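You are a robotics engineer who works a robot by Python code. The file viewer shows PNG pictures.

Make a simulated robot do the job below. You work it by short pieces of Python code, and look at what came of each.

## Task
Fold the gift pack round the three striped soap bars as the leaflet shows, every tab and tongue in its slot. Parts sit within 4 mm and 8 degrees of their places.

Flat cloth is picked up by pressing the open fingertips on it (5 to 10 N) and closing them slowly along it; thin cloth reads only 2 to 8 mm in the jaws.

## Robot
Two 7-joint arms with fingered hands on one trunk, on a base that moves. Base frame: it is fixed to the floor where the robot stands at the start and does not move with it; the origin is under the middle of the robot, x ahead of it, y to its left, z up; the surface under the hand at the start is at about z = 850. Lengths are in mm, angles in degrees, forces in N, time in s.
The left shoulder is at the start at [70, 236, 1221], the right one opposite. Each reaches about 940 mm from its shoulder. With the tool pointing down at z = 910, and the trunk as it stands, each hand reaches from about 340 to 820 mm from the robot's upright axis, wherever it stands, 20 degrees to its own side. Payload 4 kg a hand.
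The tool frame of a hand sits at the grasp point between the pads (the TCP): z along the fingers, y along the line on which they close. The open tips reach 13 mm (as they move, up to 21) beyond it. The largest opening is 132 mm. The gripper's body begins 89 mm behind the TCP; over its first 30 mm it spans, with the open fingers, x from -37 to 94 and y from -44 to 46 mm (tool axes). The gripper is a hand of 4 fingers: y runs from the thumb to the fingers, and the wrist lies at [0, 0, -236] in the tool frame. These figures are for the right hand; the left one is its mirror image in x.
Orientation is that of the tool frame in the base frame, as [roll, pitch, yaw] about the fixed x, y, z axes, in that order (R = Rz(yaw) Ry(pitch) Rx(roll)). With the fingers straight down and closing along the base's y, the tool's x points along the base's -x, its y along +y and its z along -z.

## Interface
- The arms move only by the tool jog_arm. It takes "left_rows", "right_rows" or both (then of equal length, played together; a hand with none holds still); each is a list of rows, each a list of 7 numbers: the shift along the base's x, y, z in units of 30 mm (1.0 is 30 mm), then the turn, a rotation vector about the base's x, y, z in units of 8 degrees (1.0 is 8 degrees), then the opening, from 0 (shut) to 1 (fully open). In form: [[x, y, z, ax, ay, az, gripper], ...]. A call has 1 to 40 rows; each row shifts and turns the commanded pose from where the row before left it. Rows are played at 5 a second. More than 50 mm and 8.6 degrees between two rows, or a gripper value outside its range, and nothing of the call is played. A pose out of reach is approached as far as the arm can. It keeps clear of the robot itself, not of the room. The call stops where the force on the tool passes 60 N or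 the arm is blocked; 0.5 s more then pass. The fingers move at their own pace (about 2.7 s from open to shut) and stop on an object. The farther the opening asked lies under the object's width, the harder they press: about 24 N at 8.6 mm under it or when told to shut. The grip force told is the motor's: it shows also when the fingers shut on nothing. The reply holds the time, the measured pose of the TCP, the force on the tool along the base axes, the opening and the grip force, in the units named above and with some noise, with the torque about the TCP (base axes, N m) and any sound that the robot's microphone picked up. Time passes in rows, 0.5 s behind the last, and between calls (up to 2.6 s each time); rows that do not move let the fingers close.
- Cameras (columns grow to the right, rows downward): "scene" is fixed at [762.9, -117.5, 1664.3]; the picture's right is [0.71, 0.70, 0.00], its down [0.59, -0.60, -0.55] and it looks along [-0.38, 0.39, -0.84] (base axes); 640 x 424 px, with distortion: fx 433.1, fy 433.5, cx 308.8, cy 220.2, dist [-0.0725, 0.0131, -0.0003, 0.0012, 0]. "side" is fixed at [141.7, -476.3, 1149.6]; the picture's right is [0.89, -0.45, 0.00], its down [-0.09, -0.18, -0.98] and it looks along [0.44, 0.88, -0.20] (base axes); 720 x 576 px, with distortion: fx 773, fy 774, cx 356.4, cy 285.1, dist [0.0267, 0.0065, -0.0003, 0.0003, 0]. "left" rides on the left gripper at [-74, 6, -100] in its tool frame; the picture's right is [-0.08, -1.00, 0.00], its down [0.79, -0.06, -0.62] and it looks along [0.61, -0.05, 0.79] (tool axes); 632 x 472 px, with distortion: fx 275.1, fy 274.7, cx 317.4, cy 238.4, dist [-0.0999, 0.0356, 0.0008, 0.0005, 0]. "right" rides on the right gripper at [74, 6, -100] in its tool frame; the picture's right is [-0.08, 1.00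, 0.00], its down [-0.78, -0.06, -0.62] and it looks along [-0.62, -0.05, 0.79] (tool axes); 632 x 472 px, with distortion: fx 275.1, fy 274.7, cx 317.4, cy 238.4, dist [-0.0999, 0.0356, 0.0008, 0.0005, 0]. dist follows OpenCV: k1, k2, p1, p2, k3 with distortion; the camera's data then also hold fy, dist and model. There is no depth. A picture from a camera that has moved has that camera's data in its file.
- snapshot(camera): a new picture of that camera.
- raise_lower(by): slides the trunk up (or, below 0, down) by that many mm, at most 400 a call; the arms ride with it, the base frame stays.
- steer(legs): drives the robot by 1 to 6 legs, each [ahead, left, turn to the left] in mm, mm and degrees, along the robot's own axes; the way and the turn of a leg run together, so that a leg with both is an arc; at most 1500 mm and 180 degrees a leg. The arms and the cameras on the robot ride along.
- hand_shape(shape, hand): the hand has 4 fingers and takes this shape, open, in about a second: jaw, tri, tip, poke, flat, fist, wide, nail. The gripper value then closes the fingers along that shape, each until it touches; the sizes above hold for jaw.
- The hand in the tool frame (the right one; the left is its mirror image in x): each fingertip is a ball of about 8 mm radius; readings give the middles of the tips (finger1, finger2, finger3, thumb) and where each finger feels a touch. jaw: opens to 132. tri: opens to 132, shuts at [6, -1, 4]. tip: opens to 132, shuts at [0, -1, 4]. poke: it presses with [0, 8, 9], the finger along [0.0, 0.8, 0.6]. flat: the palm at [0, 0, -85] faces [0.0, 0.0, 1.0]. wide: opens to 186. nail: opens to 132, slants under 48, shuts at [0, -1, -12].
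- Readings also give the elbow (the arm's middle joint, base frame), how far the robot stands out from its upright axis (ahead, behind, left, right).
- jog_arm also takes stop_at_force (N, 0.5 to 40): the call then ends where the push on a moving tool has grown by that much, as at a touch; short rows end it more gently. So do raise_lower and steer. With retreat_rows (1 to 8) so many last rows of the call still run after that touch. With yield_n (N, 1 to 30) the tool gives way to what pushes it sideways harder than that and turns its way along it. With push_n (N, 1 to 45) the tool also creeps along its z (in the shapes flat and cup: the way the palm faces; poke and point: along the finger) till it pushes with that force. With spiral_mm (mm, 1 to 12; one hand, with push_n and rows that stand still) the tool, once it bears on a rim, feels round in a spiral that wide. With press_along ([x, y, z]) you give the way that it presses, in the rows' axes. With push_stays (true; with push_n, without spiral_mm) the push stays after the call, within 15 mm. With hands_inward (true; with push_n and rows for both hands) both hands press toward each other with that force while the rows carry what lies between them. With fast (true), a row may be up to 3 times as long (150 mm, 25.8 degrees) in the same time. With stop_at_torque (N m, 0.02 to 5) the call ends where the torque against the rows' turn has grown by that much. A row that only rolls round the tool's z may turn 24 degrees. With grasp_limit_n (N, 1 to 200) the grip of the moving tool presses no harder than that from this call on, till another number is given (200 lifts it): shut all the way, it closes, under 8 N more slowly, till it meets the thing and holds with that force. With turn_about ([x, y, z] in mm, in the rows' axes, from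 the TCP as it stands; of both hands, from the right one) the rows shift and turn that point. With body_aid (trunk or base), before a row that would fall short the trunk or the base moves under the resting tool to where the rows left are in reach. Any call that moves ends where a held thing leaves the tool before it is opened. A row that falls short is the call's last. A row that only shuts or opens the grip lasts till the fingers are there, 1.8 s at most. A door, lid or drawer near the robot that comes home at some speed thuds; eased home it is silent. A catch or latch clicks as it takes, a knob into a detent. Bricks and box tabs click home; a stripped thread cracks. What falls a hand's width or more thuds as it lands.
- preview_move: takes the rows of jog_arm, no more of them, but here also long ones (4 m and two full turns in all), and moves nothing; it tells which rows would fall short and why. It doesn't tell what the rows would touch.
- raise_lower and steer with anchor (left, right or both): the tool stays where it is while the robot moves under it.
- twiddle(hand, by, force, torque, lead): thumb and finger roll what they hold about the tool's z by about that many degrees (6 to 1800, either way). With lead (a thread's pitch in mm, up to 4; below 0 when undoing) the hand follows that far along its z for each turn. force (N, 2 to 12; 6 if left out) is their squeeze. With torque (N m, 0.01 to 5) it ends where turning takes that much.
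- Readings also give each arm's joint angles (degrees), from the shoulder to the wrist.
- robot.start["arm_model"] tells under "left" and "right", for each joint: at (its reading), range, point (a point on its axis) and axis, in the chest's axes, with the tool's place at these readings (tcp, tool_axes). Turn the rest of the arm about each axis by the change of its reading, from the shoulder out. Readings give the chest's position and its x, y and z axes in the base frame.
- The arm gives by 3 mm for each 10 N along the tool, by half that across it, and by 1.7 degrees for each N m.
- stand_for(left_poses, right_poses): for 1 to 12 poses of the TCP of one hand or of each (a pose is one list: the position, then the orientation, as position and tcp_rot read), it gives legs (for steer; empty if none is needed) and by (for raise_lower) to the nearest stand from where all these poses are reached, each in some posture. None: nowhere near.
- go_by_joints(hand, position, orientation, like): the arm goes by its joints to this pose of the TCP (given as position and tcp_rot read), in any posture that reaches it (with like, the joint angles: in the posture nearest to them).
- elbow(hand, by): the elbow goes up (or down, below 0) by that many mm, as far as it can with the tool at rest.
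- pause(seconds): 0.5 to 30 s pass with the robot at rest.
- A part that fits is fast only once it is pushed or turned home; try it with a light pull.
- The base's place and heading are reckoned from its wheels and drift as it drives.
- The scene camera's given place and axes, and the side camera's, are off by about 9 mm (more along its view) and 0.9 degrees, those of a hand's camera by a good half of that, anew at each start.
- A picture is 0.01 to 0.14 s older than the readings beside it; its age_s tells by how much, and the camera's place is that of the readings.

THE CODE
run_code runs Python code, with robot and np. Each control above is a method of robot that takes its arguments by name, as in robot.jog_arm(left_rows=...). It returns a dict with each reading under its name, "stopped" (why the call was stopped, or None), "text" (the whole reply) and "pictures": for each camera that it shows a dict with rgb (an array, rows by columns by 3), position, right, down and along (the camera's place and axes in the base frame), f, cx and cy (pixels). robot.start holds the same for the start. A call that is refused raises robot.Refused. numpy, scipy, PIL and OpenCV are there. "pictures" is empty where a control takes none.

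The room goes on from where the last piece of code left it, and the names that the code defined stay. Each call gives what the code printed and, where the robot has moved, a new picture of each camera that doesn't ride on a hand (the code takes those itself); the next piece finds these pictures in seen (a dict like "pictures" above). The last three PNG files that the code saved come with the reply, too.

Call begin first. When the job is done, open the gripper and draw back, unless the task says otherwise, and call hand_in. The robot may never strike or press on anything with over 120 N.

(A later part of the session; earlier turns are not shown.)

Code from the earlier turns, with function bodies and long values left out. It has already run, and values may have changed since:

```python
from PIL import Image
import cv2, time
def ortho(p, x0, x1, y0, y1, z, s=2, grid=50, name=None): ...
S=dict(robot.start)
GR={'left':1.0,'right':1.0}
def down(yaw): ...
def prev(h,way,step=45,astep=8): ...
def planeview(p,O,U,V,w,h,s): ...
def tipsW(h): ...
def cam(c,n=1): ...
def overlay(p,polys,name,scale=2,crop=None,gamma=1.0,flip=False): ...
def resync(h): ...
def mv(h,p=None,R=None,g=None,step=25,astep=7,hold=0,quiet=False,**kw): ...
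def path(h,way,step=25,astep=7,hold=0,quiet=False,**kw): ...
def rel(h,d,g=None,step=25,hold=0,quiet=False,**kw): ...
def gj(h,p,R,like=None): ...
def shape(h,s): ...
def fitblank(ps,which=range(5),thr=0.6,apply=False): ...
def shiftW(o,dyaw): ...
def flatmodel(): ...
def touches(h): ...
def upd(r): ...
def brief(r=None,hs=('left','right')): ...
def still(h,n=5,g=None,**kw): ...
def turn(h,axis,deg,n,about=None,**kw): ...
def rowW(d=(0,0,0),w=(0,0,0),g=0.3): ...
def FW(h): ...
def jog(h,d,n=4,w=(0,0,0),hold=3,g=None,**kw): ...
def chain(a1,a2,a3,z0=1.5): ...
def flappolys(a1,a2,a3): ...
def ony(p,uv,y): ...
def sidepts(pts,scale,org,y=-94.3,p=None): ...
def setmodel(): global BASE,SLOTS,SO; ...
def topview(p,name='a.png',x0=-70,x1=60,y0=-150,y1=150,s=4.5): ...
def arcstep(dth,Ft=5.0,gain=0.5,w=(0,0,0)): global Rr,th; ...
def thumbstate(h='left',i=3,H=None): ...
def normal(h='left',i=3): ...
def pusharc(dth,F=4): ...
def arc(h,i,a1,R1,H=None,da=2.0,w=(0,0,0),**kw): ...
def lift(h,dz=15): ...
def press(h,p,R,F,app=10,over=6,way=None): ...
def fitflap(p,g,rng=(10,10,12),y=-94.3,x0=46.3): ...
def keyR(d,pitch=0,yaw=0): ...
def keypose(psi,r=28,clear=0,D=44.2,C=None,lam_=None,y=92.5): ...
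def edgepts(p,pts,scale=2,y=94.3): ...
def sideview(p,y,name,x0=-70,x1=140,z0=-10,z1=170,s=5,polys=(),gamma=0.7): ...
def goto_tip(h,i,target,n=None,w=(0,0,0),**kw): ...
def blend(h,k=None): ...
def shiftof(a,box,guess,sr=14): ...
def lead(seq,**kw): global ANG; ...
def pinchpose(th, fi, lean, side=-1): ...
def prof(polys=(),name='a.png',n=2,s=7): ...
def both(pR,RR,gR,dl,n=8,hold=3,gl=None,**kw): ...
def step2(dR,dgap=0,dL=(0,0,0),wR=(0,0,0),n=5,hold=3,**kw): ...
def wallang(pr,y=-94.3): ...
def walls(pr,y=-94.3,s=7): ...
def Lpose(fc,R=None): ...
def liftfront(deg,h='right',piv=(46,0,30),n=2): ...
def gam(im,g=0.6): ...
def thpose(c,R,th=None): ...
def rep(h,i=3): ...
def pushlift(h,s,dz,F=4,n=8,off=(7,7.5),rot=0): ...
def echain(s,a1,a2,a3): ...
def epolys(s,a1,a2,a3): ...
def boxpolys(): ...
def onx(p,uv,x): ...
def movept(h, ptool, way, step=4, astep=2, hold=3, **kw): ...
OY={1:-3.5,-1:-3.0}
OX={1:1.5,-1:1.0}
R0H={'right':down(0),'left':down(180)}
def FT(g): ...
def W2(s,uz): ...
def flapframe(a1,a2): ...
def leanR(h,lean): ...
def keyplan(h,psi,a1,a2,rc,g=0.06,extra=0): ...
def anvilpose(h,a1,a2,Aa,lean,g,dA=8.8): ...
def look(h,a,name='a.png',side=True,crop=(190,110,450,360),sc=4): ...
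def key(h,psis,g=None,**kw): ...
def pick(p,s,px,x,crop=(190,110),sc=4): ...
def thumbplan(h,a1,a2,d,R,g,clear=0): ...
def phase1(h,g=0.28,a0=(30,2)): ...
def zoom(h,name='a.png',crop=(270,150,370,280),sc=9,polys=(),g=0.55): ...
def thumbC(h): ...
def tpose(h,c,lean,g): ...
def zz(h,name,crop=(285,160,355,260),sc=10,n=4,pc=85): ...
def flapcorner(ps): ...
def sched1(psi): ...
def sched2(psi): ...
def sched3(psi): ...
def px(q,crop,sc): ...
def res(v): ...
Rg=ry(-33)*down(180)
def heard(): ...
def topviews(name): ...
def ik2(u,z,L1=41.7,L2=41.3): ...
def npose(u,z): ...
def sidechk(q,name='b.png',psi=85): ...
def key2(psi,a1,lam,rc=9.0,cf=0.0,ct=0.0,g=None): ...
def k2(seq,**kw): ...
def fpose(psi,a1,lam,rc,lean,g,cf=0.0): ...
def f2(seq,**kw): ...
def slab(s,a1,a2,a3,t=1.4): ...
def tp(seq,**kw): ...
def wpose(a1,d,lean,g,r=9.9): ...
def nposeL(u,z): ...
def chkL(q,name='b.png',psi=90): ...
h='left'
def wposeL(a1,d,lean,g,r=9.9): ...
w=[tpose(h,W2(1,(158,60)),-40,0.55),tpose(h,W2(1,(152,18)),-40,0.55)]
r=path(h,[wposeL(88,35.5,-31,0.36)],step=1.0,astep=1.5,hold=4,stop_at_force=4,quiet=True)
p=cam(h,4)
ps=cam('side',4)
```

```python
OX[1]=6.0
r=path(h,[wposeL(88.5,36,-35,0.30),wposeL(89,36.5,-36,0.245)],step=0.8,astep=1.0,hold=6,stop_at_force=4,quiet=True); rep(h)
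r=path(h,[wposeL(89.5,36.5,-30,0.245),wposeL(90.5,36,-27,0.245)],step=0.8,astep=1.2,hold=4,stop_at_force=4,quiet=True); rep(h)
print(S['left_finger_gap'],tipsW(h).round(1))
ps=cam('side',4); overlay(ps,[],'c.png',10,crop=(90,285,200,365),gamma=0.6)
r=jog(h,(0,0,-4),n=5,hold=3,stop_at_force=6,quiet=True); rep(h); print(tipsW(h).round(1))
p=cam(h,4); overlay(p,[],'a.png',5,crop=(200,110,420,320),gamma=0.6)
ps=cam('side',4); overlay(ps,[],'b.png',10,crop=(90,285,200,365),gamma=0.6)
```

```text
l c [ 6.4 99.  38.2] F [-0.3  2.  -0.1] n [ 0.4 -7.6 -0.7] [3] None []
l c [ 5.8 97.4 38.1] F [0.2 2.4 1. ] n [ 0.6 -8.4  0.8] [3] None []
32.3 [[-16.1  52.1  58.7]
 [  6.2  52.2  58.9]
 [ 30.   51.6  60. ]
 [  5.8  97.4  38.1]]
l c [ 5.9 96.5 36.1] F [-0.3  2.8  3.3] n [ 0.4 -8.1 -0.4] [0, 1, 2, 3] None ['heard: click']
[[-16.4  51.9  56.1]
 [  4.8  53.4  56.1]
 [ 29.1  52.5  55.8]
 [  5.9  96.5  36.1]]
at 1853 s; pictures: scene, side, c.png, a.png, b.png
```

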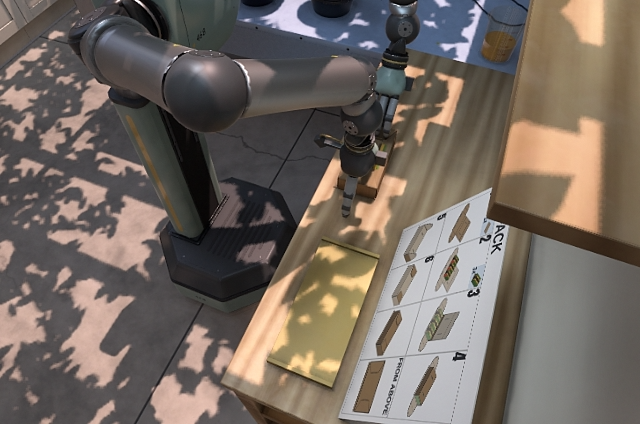

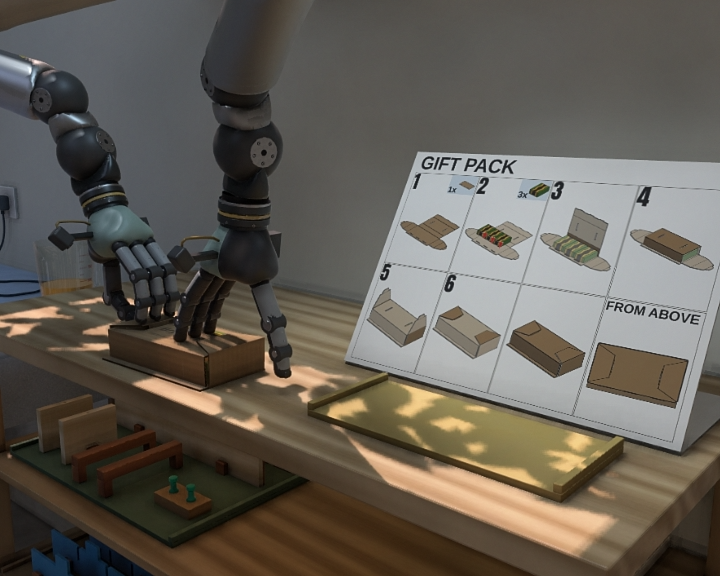

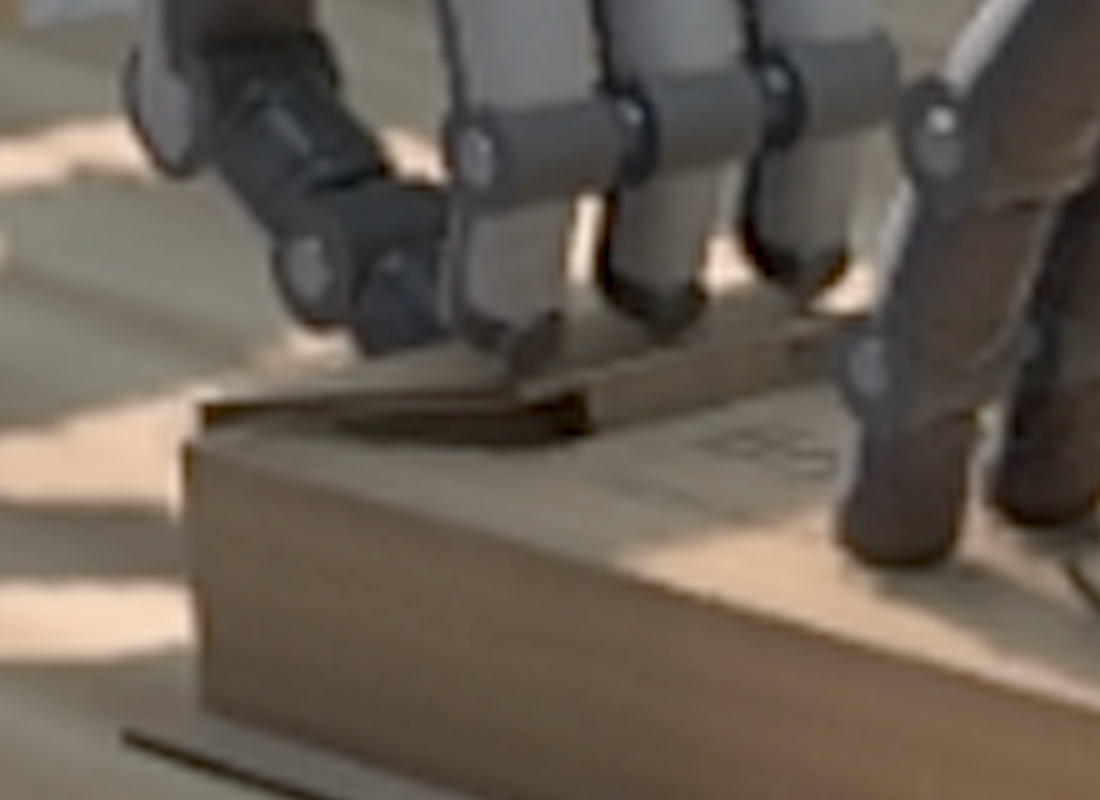

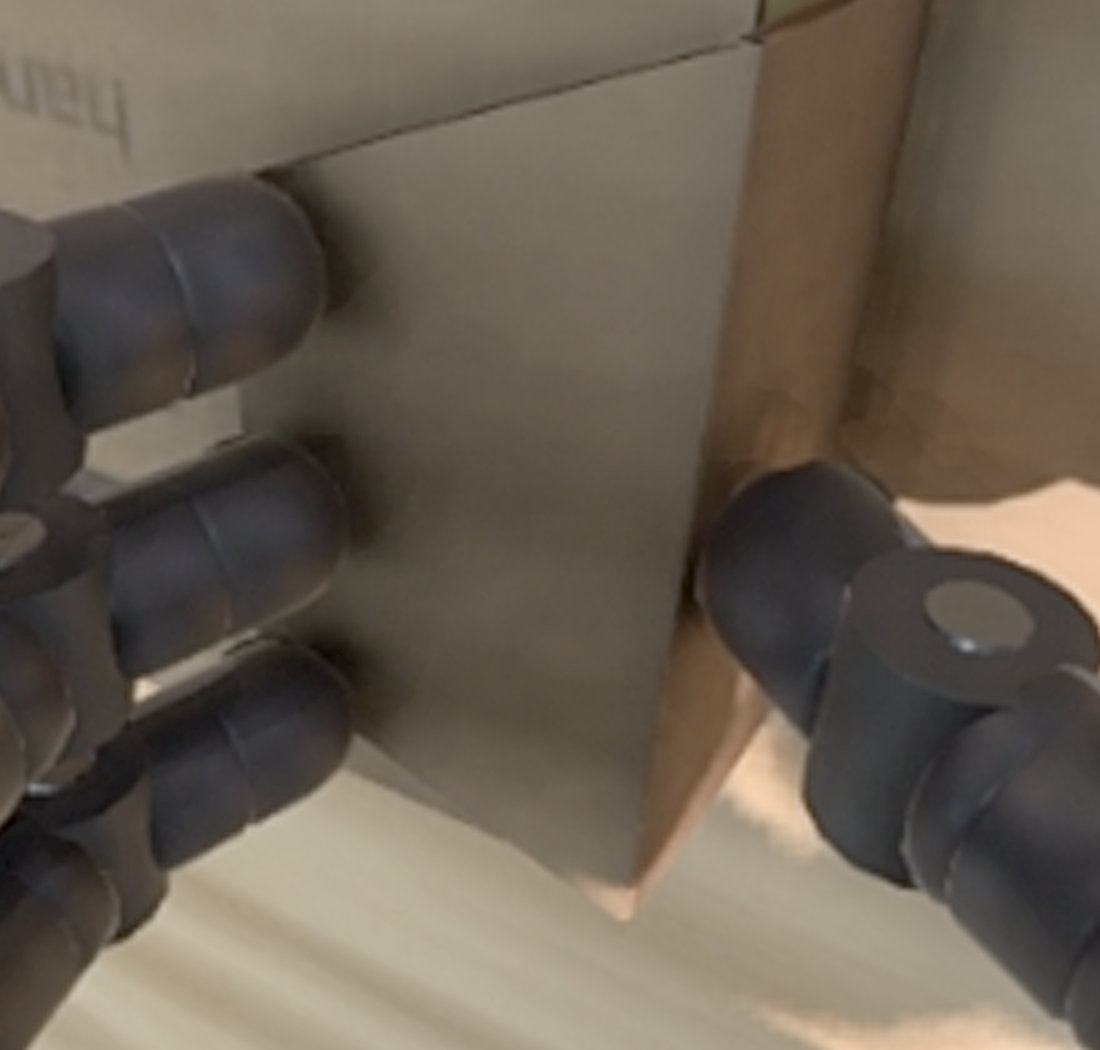

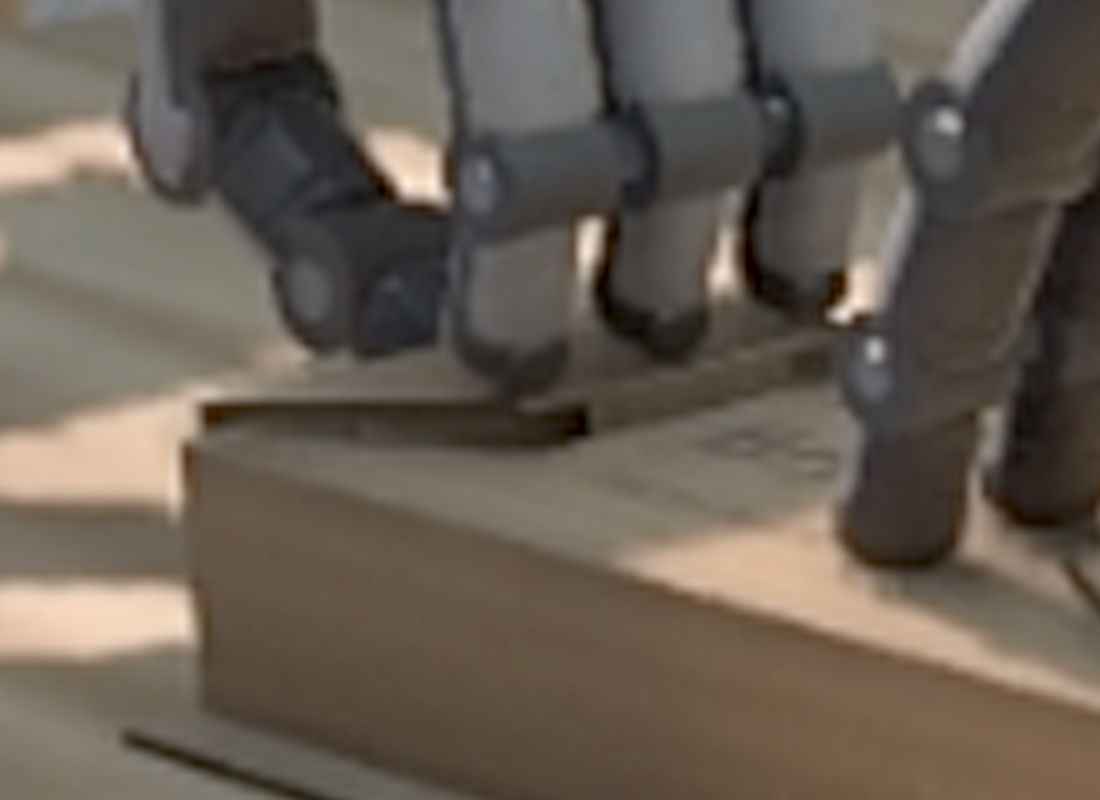

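```python
r=jog(h,(0,0.3,-5.5),n=2,hold=4,quiet=True); rep(h); print(tipsW(h).round(1))
r=still(h,8,push_n=13,press_along=[0,0,-1],quiet=True); rep(h); print(tipsW(h).round(1))
resync('right'); upd(robot.jog_arm(right_rows=[rowW((0,0,3.5),g=1.0)]*6+[rowW((0,-5,6),g=1.0)]*4+[rowW(g=1.0)]*2)); resync('right'); rep('right',1); rep(h)
ps=cam('side',4); overlay(ps,[],'c.png',10,crop=(90,285,200,365),gamma=0.6)
resync(h); upd(robot.jog_arm(left_rows=[rowW((0,0.6,0.8),g=GR[h])]*8+[rowW((0,1.5,4),g=GR[h])]*5+[rowW(g=GR[h])]*3)); resync(h); rep(h)
ps=cam('side',6); overlay(ps,[],'b.png',6,crop=(90,285,280,400),gamma=0.6)
```

```text
l c [ 6.3 97.4 30. ] F [-0.5  4.4  7.7] n [-0.3 -8.3 -0.2] [0, 1, 3] None []
[[-16.8  53.2  50.9]
 [  4.6  53.6  50.9]
 [ 29.2  51.9  51.8]
 [  6.3  97.4  30. ]]
l c [ 5.4 96.2 30.2] F [-1.3  5.4 11.9] n [ 0.2 -6.2 -0.6] [0, 1, 2, 3] None []
[[-17.5  52.3  51.3]
 [  5.5  53.7  52. ]
 [ 29.1  51.8  51.4]
 [  5.4  96.2  30.2]]
r c [ -2.  -53.8  77.5] F [-0.2  0.1 -0.2] n None [] None []
l c [ 6.5 94.1 31.1] F [-1.8  4.1 13.4] n [ 0.2 -7.6  0.5] [0, 1, 2, 3] None []
l c [  7.8 103.9  34.4] F [ 0.3 -0.3 -0.1] n None [] stopped in row 11 (left hand): the held thing left the tool; []
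at 1862 s; pictures: scene, side, c.png, b.png
```

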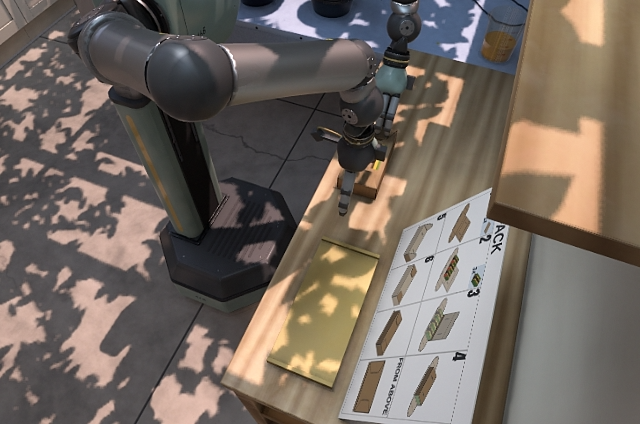

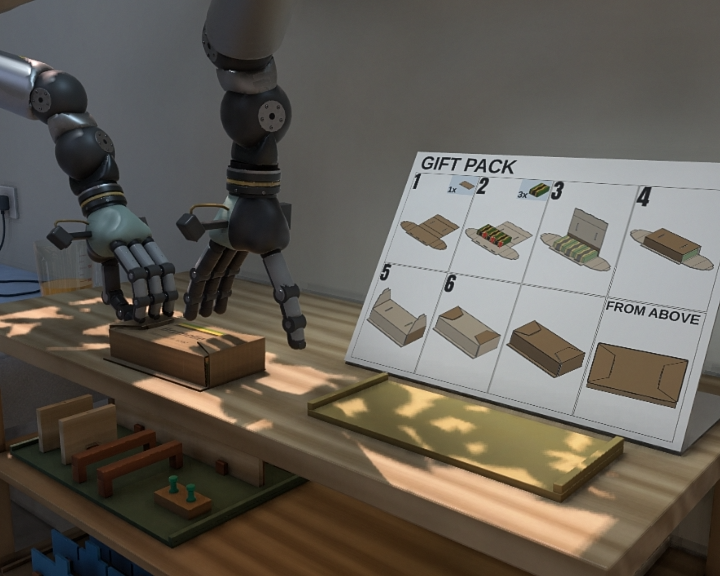

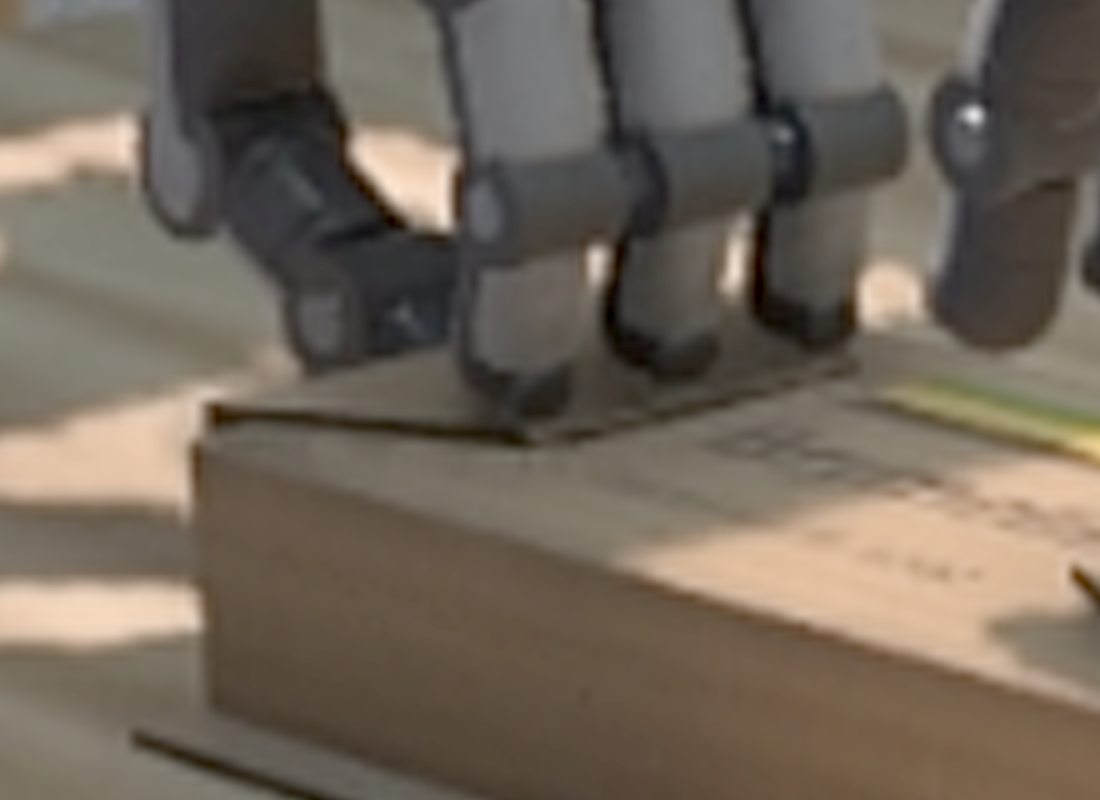

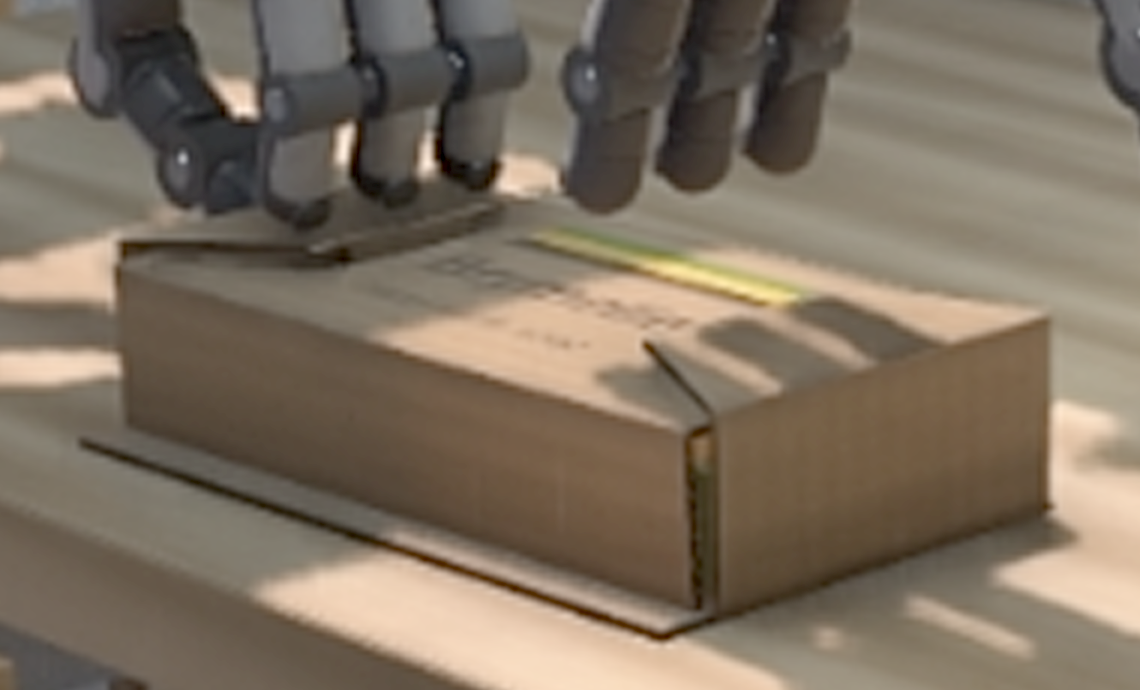

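```python
h='left'
jog(h,(0,8,45),n=6,hold=1,quiet=True)
r=rel('right',(0,-30,50),step=12,quiet=True)
mv('right',[-50,-285,190],R0H['right'],g=1.0,step=18,astep=5,quiet=True)
mv(h,[0,85,105],down(180),g=1.0,step=8,astep=4,hold=6,quiet=True); print(S['_last']['stopped'])
V=topviews('c.png')
path(h,[([0,-45,105],down(180),1.0),([-108,-45,95],Rg,1.0)],step=15,astep=5,quiet=True,stop_at_force=4); print(S['_last']['stopped'])
def frontviews(order=(('R',-66),('M',-8),('L',50))):
    FV={}
    for k,y in order:
        r=mv(h,[-108,y,40],Rg,step=12,astep=4,hold=4,quiet=True,stop_at_force=4); FV[k]=cam(h,8); print(k,r['stopped'],FV[k]['position'])
    ims=[]
    for k,y0,x in (('L',98,-21),('R',-46,-23)):
        im=planeview(FV[k],np.array([x,y0,60.]),np.array([0,-1.,0]),np.array([0,0,-1.]),70,32,18); im=np.clip((im/255.)**0.55*255,0,255).astype(np.uint8)
        ims.append(im if k=='L' else im[:,::-1])
    Image.fromarray(np.vstack(ims)).save('a.png')
    im=planeview(FV['M'],np.array([-48.,107,65]),np.array([0,-1.,0]),np.array([0,0,-1.]),230,80,6); Image.fromarray(np.clip((im/255.)**0.6*255,0,255).astype(np.uint8)).save('b.png')
    return FV
FV2=frontviews()
```

```text
None
L1 [-70.   39.1 166.3]
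L2 [-68.7  25.8 167.2]
R2 [-69.8 -35.5 166.1]
R1 [-69.  -50.9 167.1]
None
R None [-219.1  -65.3   84.1]
M None [-217.9   -7.5   84. ]
L None [-219.1   52.    83.9]
at 1896 s; pictures: scene, side, c.png, a.png, b.png
```

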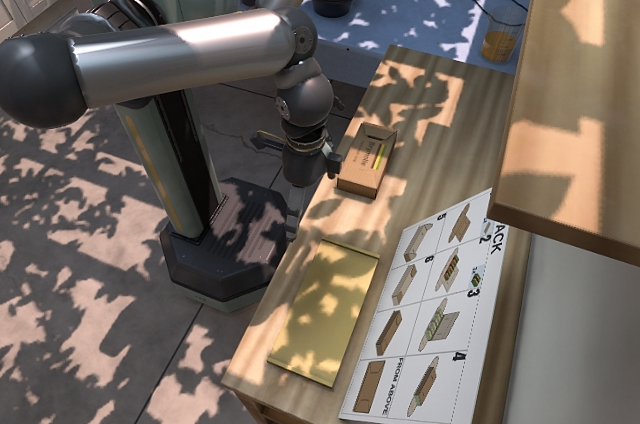

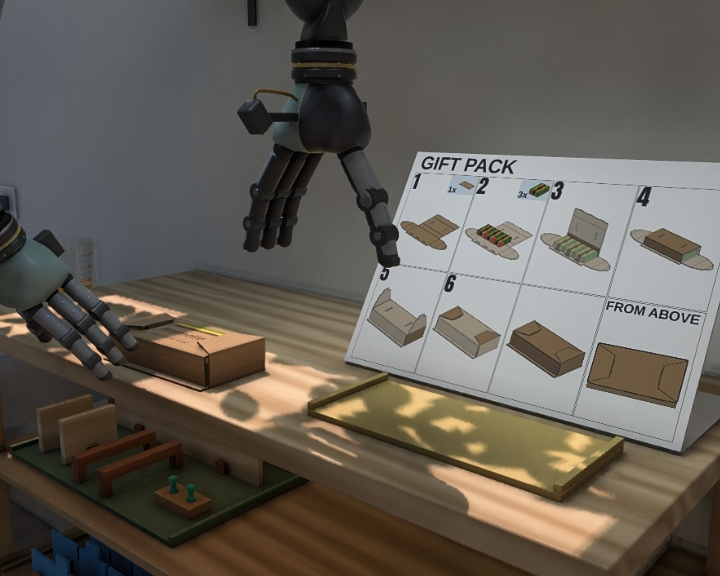

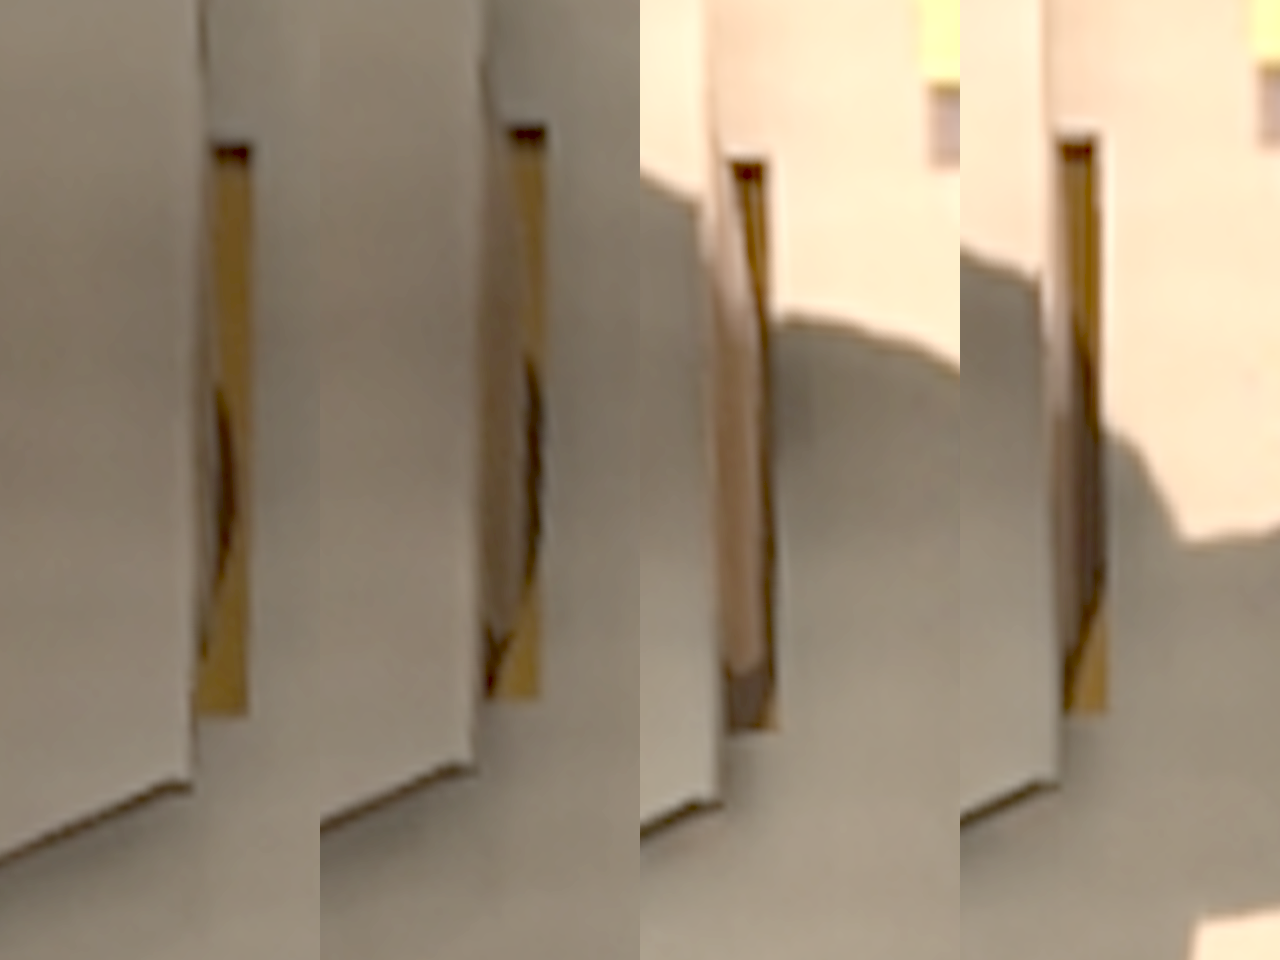

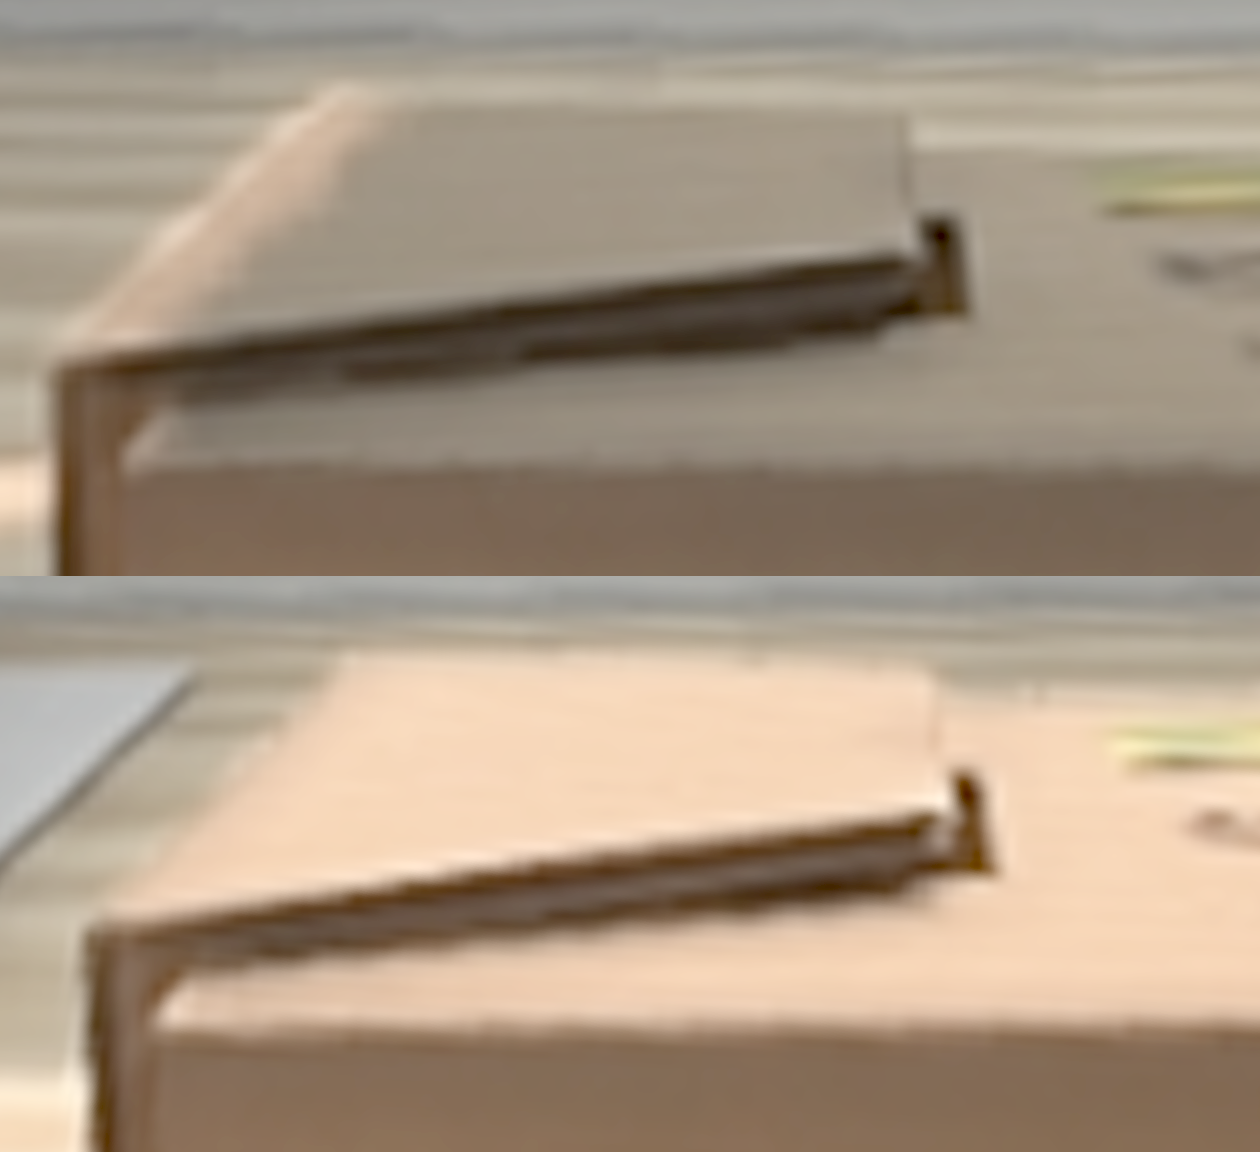

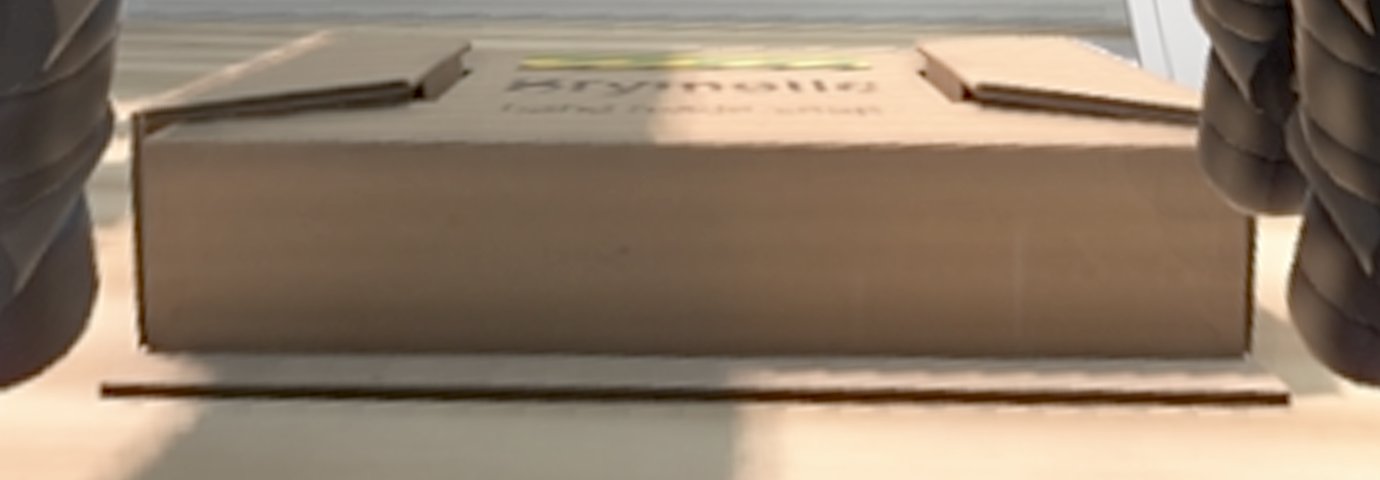

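```python
h='left'
mv(h,[-108,-8,40],Rg,step=12,astep=4,hold=4,quiet=True)
pa=cam(h,10); sa=cam('side',8)
for i in range(2): upd(robot.pause(seconds=30)); print(heard())
pb=cam(h,10); sb=cam('side',8)
def crop(pp,c,s):
    im=cv2.resize(pp['rgb'][c[1]:c[3],c[0]:c[2]],None,fx=s,fy=s,interpolation=cv2.INTER_CUBIC); return np.clip((im/255.)**0.6*255,0,255).astype(np.uint8)
A=crop(pa,(150,180,460,295),4)[::-1,::-1]; B=crop(pb,(150,180,460,295),4)[::-1,::-1]
D=np.clip(128+3*(B.astype(int)-A),0,255).astype(np.uint8)
Image.fromarray(np.vstack([A,B,D])).save('a.png')
```

```text
[]
[]
at 1958 s; pictures: scene, side, a.png
```

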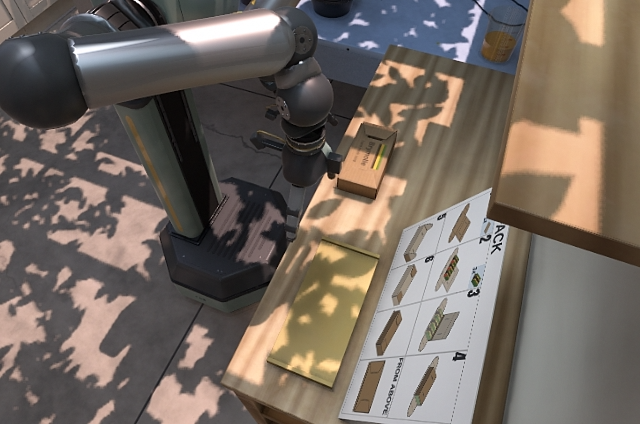

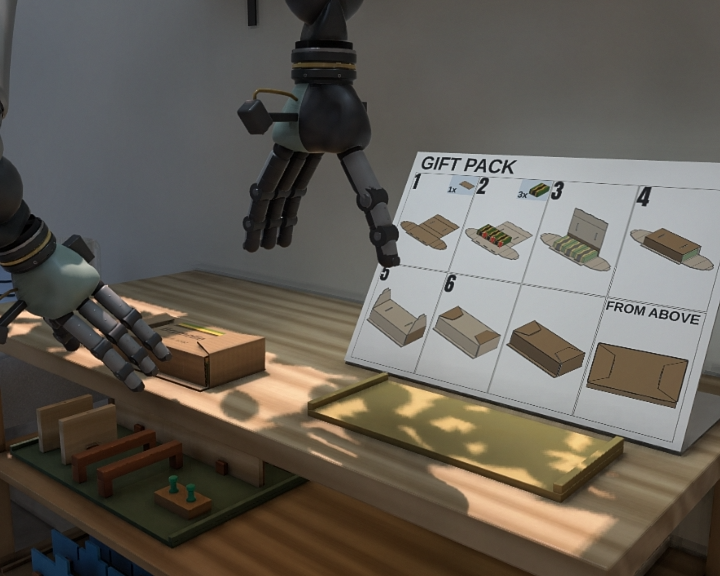

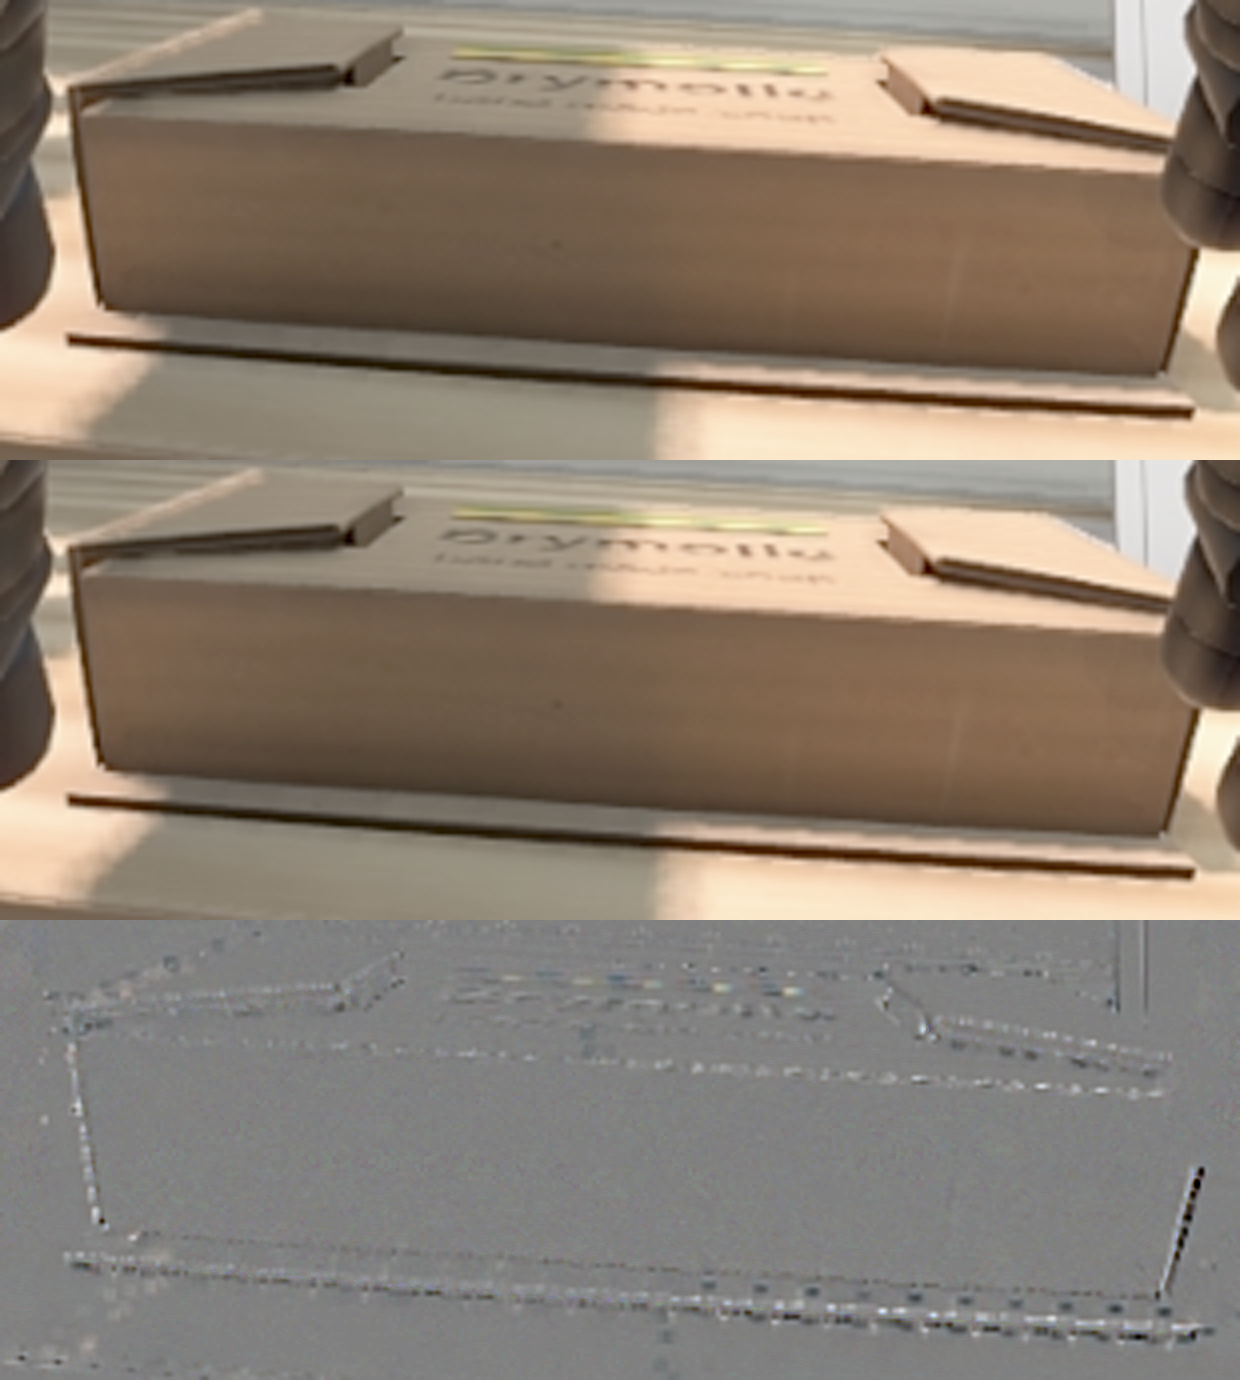

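```python
h='left'
path(h,[([-112,-8,110],Rg,1.0),([20,-8,130],down(180),1.0)],step=15,astep=5,hold=4,quiet=True,stop_at_force=4); print(S['_last']['stopped'])
pT=cam(h,6); im=ortho(pT,-70,65,-125,110,41.2,s=5,grid=0); Image.fromarray(np.clip((im/255.)**0.6*255,0,255).astype(np.uint8)).save('a.png')
r=path(h,[([-30,120,190],down(180),1.0),([-70,220,210],down(180),1.0)],step=20,astep=5,hold=3,quiet=True,stop_at_force=4); print(r['stopped'])
r=mv('right',[-75,-285,215],R0H['right'],g=1.0,step=15,hold=3,quiet=True,stop_at_force=4); print(r['stopped'])
print(S['left_finger_gap'],S['right_finger_gap'],FW('left').round(1),FW('right').round(1))
ps=cam('side',8); overlay(ps,[],'b.png',6,crop=(90,295,280,405),gamma=0.6); overlay(ps,[],'c.png',3,crop=(345,145,720,455),gamma=0.7)
```

```text
None
None
None
130.9 131.2 [ 0.3 -0.   0.1] [-0.5 -0.4 -0.1]
at 1980 s; pictures: scene, side, a.png, b.png, c.png
```

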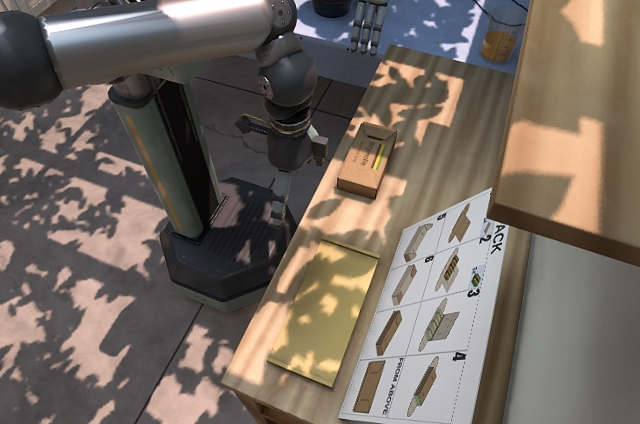

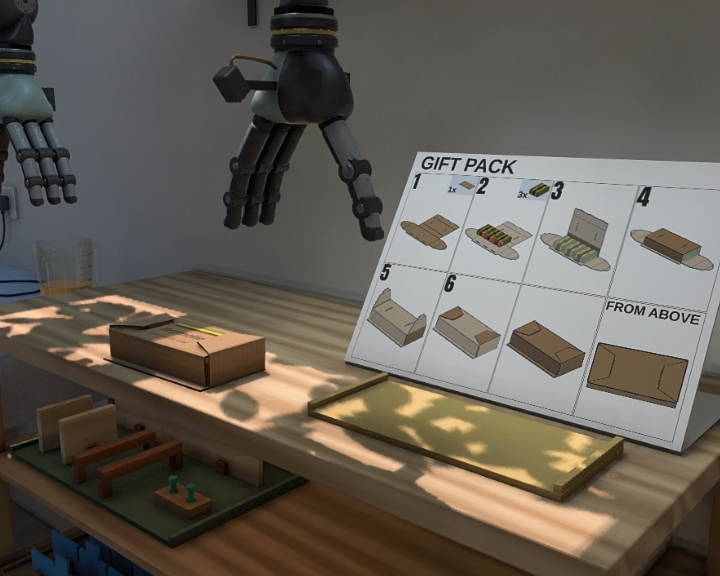

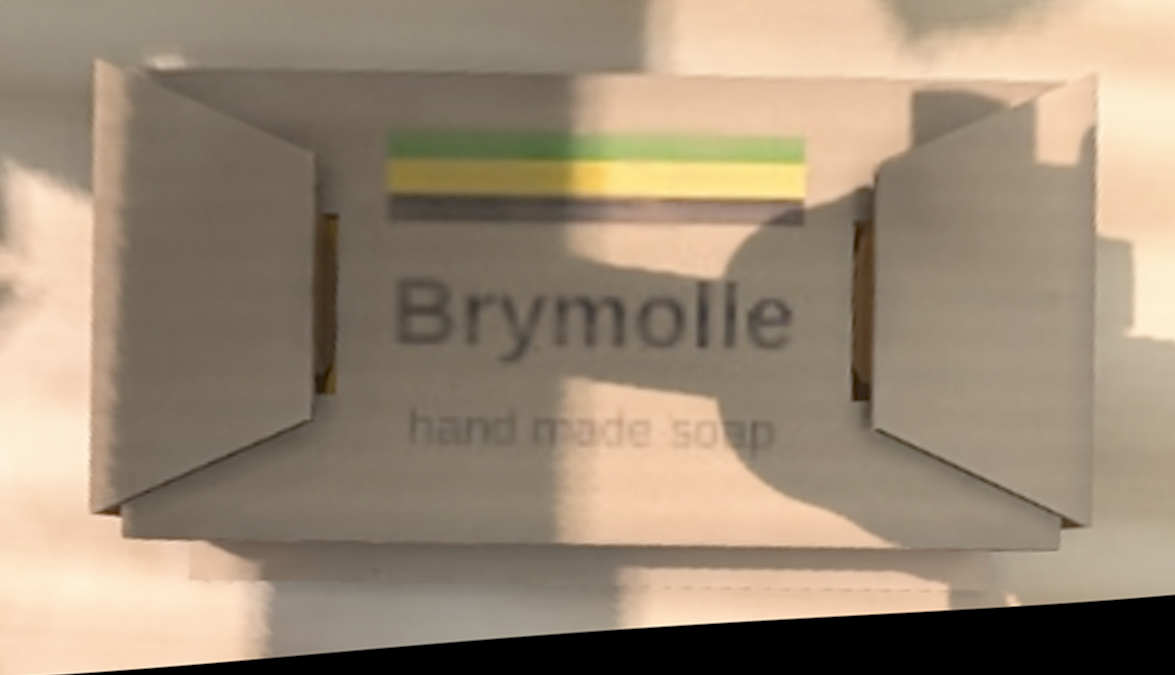

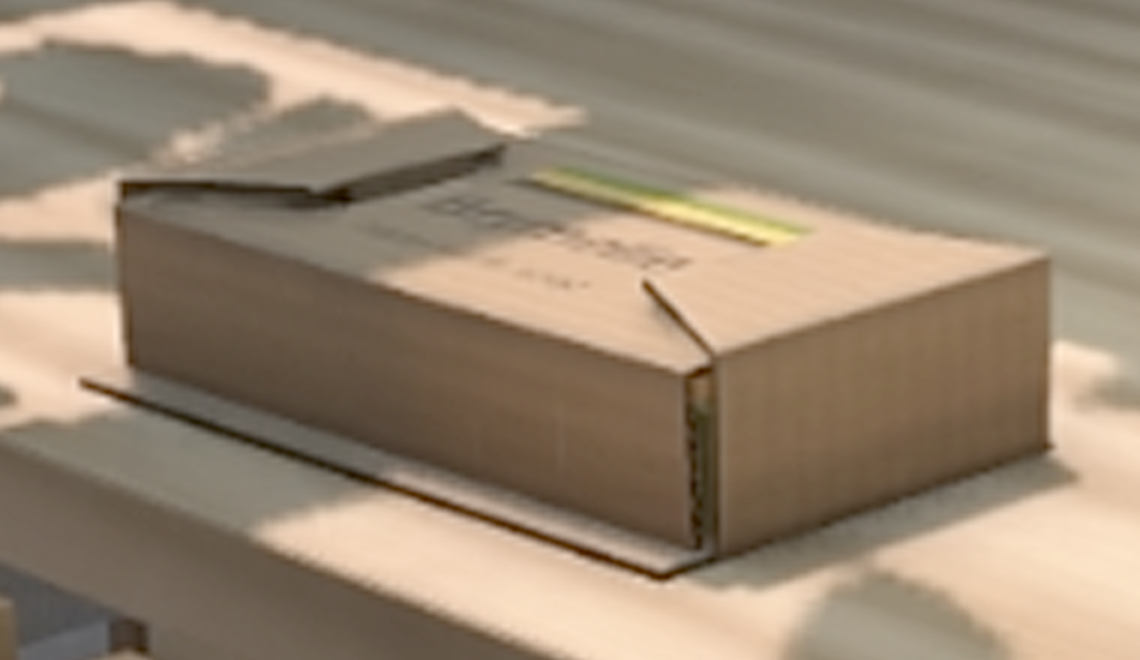

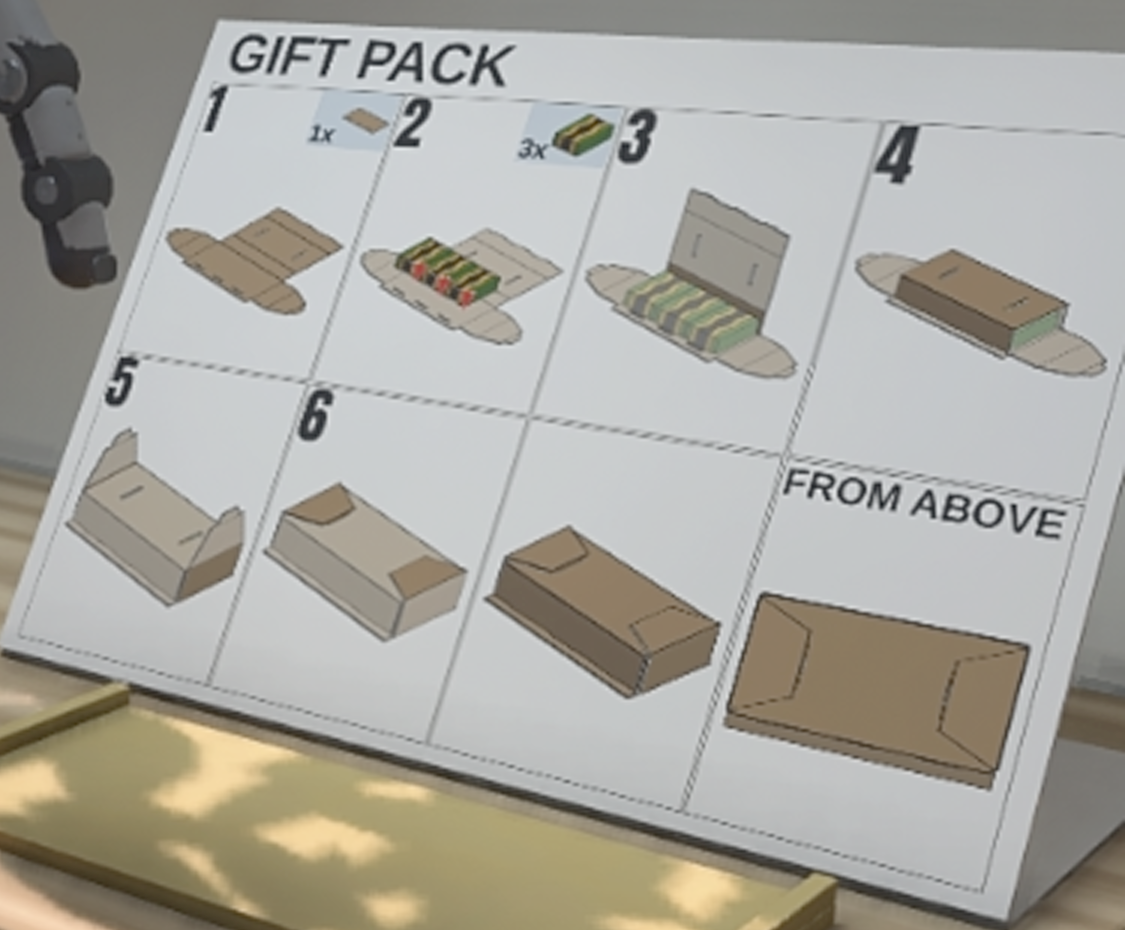

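Request:
hand_in()

```text
Handed in.
```

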